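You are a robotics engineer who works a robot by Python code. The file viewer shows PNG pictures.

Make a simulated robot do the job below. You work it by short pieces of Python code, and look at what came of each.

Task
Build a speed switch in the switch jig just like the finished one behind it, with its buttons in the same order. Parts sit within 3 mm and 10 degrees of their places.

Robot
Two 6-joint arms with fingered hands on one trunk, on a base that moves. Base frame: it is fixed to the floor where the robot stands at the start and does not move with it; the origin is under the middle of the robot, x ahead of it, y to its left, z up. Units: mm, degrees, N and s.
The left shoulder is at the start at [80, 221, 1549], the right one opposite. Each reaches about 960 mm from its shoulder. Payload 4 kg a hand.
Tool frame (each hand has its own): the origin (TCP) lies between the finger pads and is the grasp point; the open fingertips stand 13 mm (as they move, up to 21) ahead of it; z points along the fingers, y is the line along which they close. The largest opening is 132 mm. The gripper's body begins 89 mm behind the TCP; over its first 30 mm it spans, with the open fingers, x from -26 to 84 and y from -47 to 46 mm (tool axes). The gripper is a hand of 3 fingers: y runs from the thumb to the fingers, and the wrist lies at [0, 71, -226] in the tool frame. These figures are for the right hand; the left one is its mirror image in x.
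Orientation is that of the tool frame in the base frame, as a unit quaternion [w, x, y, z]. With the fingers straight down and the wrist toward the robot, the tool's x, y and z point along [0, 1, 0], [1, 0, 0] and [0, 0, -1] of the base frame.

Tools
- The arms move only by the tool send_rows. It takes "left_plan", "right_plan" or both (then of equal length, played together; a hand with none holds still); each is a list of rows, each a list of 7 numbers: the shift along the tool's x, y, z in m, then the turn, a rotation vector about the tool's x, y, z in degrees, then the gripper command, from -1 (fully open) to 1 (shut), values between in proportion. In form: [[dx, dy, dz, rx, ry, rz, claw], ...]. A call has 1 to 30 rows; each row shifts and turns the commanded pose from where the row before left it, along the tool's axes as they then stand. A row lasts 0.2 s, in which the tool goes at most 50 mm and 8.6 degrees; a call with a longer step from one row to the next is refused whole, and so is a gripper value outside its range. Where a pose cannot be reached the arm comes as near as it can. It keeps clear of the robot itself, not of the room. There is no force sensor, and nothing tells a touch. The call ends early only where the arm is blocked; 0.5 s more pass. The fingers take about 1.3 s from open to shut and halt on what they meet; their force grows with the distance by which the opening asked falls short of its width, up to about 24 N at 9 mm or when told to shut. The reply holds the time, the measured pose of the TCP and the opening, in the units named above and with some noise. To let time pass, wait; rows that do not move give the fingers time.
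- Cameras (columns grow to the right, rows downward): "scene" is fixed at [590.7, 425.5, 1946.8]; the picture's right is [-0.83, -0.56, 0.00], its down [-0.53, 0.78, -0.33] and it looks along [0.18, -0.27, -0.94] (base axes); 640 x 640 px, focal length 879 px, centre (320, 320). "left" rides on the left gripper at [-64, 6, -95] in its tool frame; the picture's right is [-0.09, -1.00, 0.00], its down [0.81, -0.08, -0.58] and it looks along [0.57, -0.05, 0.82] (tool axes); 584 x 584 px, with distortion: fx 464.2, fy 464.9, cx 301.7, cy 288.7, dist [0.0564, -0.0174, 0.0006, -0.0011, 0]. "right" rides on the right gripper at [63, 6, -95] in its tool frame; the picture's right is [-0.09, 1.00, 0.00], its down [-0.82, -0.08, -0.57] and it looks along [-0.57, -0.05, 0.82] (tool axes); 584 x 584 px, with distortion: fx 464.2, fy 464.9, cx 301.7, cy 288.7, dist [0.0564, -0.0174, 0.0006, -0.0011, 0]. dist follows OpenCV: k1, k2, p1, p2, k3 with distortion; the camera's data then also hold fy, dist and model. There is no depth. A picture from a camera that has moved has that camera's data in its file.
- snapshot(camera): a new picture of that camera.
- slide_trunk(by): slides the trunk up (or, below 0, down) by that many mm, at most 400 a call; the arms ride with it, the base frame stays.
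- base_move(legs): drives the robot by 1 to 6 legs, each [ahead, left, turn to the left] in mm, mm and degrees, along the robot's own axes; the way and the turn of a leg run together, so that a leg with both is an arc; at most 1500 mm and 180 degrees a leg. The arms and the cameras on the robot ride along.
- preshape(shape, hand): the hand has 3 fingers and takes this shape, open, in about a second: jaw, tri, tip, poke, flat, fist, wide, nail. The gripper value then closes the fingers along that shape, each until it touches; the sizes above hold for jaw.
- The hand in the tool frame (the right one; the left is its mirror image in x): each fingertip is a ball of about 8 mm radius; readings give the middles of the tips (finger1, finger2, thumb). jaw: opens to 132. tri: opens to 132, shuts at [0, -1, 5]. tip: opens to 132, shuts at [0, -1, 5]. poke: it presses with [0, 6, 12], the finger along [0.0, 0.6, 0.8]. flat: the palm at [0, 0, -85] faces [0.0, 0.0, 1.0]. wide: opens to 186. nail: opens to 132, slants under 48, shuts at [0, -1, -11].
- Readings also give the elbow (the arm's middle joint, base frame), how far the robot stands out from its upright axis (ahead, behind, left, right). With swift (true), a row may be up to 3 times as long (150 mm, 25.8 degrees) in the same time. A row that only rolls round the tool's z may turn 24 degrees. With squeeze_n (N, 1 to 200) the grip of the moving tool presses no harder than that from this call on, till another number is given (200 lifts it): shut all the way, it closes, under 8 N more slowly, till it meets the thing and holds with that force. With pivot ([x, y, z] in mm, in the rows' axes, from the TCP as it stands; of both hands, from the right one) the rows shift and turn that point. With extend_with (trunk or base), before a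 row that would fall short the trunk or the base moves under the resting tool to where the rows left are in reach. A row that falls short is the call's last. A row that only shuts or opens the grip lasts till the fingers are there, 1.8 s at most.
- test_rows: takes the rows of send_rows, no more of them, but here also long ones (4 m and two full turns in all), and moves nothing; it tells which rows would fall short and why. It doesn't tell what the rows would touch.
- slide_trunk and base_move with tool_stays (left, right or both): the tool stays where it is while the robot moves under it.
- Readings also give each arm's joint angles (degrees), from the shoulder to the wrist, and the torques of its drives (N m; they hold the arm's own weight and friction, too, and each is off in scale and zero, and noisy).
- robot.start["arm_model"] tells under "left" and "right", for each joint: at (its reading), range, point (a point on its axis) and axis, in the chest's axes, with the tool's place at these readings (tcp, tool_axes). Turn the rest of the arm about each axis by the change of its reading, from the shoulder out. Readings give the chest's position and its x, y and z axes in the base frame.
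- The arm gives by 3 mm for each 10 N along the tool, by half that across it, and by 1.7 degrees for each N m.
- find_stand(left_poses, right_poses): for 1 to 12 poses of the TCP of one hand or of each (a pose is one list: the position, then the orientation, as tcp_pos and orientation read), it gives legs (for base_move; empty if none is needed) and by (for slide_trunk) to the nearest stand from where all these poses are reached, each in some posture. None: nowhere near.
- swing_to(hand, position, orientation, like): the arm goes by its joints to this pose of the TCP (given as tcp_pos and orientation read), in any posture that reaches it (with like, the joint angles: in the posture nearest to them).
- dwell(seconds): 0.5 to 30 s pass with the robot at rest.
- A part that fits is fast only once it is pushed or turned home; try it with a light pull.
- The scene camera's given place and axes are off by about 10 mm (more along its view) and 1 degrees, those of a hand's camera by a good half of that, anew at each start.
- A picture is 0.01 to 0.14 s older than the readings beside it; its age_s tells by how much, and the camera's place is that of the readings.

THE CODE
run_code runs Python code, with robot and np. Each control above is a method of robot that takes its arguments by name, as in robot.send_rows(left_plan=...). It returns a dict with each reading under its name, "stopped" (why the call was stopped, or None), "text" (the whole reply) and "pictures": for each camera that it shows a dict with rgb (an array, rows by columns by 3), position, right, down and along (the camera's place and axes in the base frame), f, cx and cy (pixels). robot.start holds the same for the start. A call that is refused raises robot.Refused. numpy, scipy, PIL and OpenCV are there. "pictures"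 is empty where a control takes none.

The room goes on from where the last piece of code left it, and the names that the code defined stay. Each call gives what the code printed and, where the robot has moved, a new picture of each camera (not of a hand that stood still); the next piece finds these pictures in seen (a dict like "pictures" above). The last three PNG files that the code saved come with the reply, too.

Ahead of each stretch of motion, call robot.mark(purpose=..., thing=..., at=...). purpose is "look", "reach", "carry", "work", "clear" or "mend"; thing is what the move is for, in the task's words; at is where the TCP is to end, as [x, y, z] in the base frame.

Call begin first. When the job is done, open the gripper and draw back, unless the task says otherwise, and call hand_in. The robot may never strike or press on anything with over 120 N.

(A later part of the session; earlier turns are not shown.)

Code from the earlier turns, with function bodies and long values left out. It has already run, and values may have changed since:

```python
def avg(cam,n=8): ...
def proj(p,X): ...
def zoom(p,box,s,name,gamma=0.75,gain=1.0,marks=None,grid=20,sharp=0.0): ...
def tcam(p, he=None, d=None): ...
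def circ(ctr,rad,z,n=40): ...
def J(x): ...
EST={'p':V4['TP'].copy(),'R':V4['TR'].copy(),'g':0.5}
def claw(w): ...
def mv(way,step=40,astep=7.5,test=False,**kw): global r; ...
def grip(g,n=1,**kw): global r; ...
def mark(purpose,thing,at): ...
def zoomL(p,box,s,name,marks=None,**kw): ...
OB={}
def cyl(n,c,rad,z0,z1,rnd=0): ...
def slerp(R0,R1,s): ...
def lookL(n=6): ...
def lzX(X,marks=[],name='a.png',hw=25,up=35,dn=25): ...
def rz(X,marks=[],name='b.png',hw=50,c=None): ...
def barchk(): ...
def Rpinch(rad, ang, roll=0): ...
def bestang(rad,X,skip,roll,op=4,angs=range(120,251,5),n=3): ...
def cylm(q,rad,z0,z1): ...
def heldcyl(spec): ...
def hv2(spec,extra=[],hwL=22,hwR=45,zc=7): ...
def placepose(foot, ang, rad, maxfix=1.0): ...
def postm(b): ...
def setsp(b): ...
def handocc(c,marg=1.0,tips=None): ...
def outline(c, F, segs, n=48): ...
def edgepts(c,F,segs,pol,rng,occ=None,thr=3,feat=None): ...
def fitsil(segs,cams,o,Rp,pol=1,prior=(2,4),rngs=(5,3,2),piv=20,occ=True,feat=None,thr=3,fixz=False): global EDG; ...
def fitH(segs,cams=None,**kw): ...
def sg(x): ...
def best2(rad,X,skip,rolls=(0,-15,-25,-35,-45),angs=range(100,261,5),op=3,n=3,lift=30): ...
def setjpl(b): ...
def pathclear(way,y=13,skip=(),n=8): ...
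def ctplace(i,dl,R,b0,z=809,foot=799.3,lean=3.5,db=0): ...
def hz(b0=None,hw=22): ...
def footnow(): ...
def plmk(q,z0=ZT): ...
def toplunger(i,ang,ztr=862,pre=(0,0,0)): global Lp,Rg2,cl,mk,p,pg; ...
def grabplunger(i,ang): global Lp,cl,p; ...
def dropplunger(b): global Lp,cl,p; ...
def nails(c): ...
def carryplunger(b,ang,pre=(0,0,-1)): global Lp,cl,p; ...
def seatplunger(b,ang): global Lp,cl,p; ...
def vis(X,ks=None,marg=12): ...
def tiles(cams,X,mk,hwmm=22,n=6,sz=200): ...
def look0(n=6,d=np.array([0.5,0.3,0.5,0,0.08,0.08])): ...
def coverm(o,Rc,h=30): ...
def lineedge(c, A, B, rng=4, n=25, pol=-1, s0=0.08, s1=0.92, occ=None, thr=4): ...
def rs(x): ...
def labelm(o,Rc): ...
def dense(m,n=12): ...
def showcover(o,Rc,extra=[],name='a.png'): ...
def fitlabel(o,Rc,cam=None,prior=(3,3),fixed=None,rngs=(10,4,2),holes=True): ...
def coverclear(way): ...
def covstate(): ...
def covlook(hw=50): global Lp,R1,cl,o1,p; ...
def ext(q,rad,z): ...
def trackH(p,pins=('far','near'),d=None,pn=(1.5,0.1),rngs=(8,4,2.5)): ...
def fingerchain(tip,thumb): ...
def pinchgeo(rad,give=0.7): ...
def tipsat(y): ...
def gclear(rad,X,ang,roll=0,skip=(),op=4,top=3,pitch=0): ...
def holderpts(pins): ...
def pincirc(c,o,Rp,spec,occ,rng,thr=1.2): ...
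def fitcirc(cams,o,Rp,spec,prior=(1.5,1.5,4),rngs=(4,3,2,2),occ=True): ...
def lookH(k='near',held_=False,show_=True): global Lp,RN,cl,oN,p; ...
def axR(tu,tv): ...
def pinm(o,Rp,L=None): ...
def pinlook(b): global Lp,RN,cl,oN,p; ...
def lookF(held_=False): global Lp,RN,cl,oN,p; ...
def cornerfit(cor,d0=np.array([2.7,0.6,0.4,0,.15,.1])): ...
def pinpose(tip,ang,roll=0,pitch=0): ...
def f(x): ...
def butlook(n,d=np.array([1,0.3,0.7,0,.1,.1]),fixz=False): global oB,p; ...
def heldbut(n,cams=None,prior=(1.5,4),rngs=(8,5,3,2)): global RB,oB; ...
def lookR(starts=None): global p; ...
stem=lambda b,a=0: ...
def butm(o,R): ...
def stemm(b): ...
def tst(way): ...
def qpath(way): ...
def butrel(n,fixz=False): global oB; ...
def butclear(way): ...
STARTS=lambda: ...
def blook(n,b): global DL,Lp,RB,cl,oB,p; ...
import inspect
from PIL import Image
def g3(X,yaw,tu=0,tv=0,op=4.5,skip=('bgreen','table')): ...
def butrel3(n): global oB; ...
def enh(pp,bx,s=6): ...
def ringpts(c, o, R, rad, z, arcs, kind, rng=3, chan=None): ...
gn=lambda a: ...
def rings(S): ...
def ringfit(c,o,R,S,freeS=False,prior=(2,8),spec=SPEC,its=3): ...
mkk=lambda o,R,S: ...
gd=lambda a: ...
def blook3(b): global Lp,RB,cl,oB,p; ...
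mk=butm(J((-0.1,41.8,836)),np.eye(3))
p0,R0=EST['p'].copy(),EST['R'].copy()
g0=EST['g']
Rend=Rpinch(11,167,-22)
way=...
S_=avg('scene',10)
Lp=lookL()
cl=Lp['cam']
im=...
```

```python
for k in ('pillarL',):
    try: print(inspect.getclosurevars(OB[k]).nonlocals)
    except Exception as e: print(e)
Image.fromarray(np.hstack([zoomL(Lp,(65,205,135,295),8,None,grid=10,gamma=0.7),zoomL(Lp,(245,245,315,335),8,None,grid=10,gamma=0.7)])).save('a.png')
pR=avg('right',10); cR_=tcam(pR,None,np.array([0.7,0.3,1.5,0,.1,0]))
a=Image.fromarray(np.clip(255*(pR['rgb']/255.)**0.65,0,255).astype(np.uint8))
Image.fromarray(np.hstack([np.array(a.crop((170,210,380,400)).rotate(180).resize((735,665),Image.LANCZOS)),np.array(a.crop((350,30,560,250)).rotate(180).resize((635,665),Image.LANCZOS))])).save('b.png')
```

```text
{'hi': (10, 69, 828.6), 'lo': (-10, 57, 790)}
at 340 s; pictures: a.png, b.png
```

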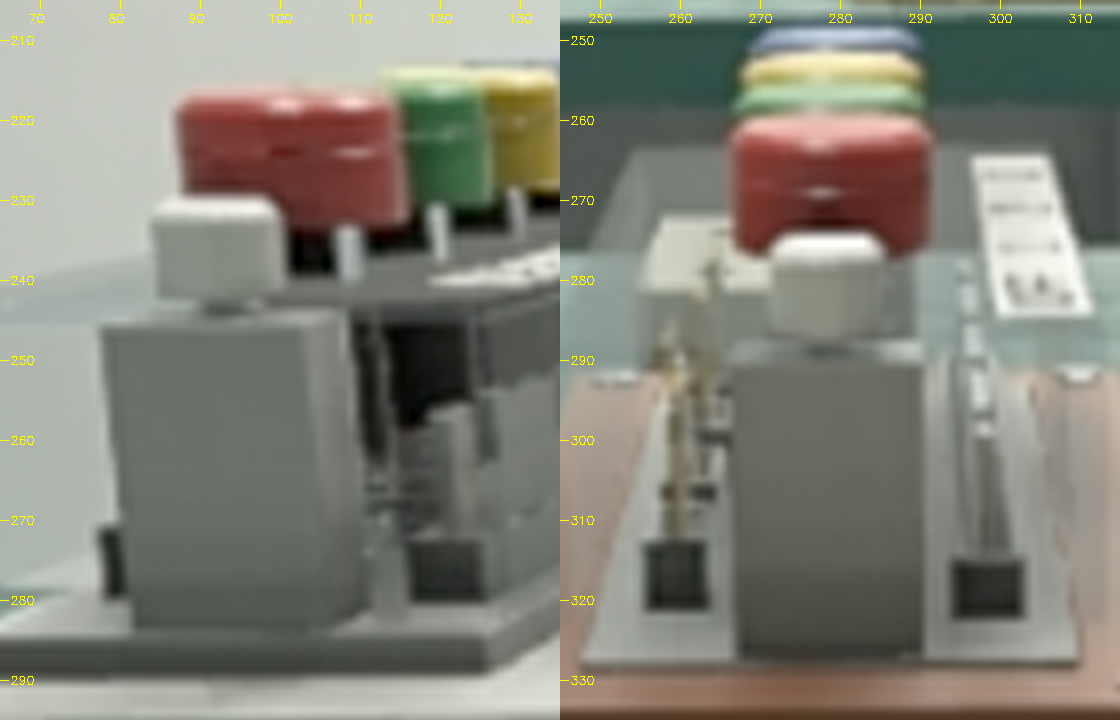

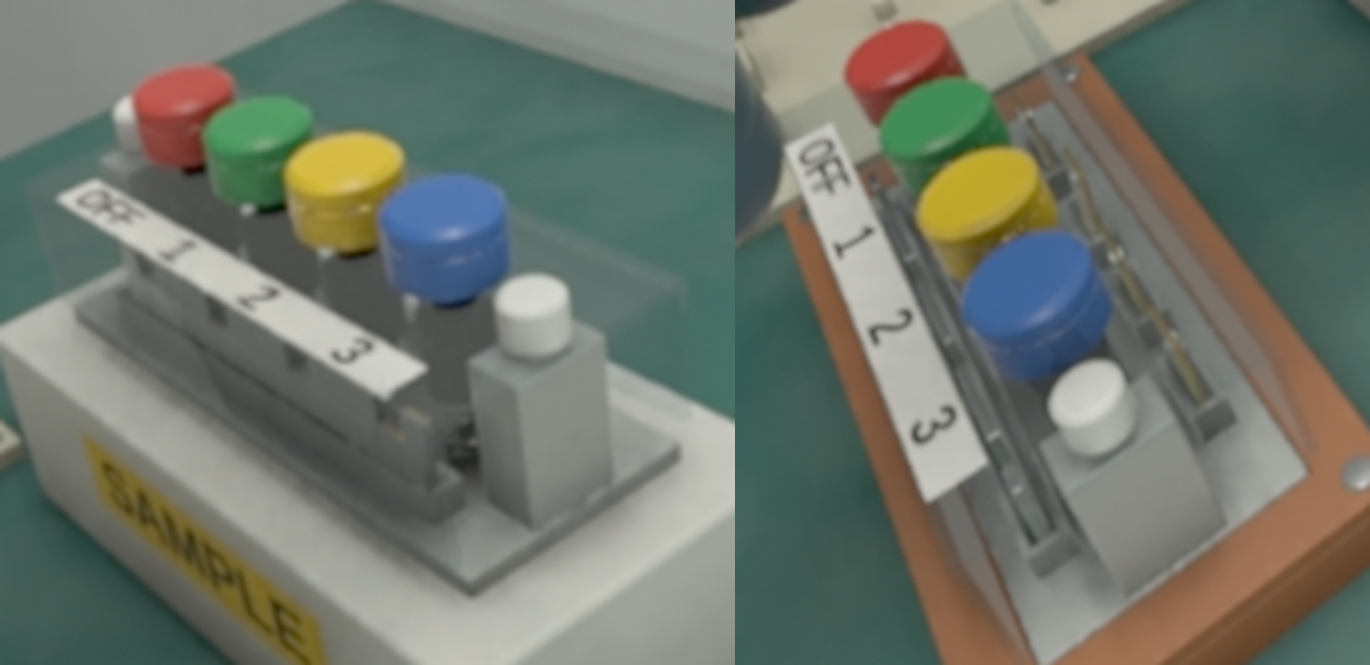

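```python
from scipy.optimize import brentq
def zat(u,v,row): return brentq(lambda z:(583-proj(cl,np.array([u,v,z])))[1]-row,700,1000)
for nm,(u,v),rows in (('sample',(885,305),(245.7,283.5,242.3,230,234,216.3)),('built',(740.1,304.2),(290.3,327,287.5,274.6,278,260))):
    zp=zat(u,v+69,rows[0]); print(nm,'pillar top %.1f'%zp,'foot %.1f'%(zat(u,v+69,rows[1])-zp),'pin head low %.1f'%(zat(u,v+69.5,rows[2])-zp),'pin top %.1f'%(zat(u,v+60,rows[3])-zp),'red foot %.1f'%(zat(u,v+52,rows[4])-zp),'red top %.1f'%(zat(u,v+36,rows[5])-zp))
# button tops in the scene camera, both switches
c=tcam(S_)
mk=[proj(c,J(circ((0,b),9.4,849.6))) for b in (-42,-14,14,42)]+[proj(c,J(circ((0,b),6,840))) for b in (-63,63)]
zoom(c,(285,255,415,375),8,'s.png',grid=20,marks=mk);
```

```text
sample pillar top 866.3 foot -30.8 pin head low 2.8 pin top 11.8 red foot 8.0 red top 21.8
built pillar top 828.6 foot -31.2 pin head low 2.4 pin top 11.5 red foot 7.2 red top 20.5
at 340 s; pictures: s.png
```

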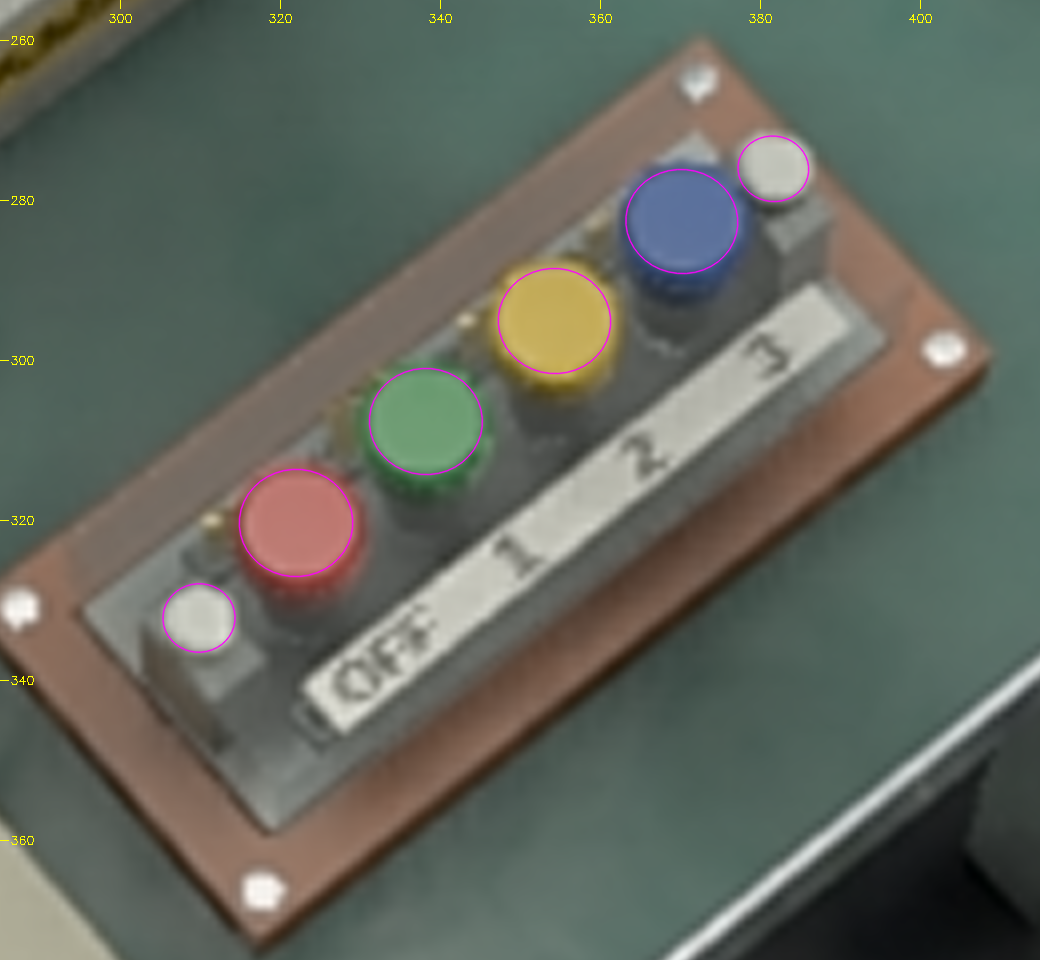

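Request:
hand_in()

```text
Handed in.
```

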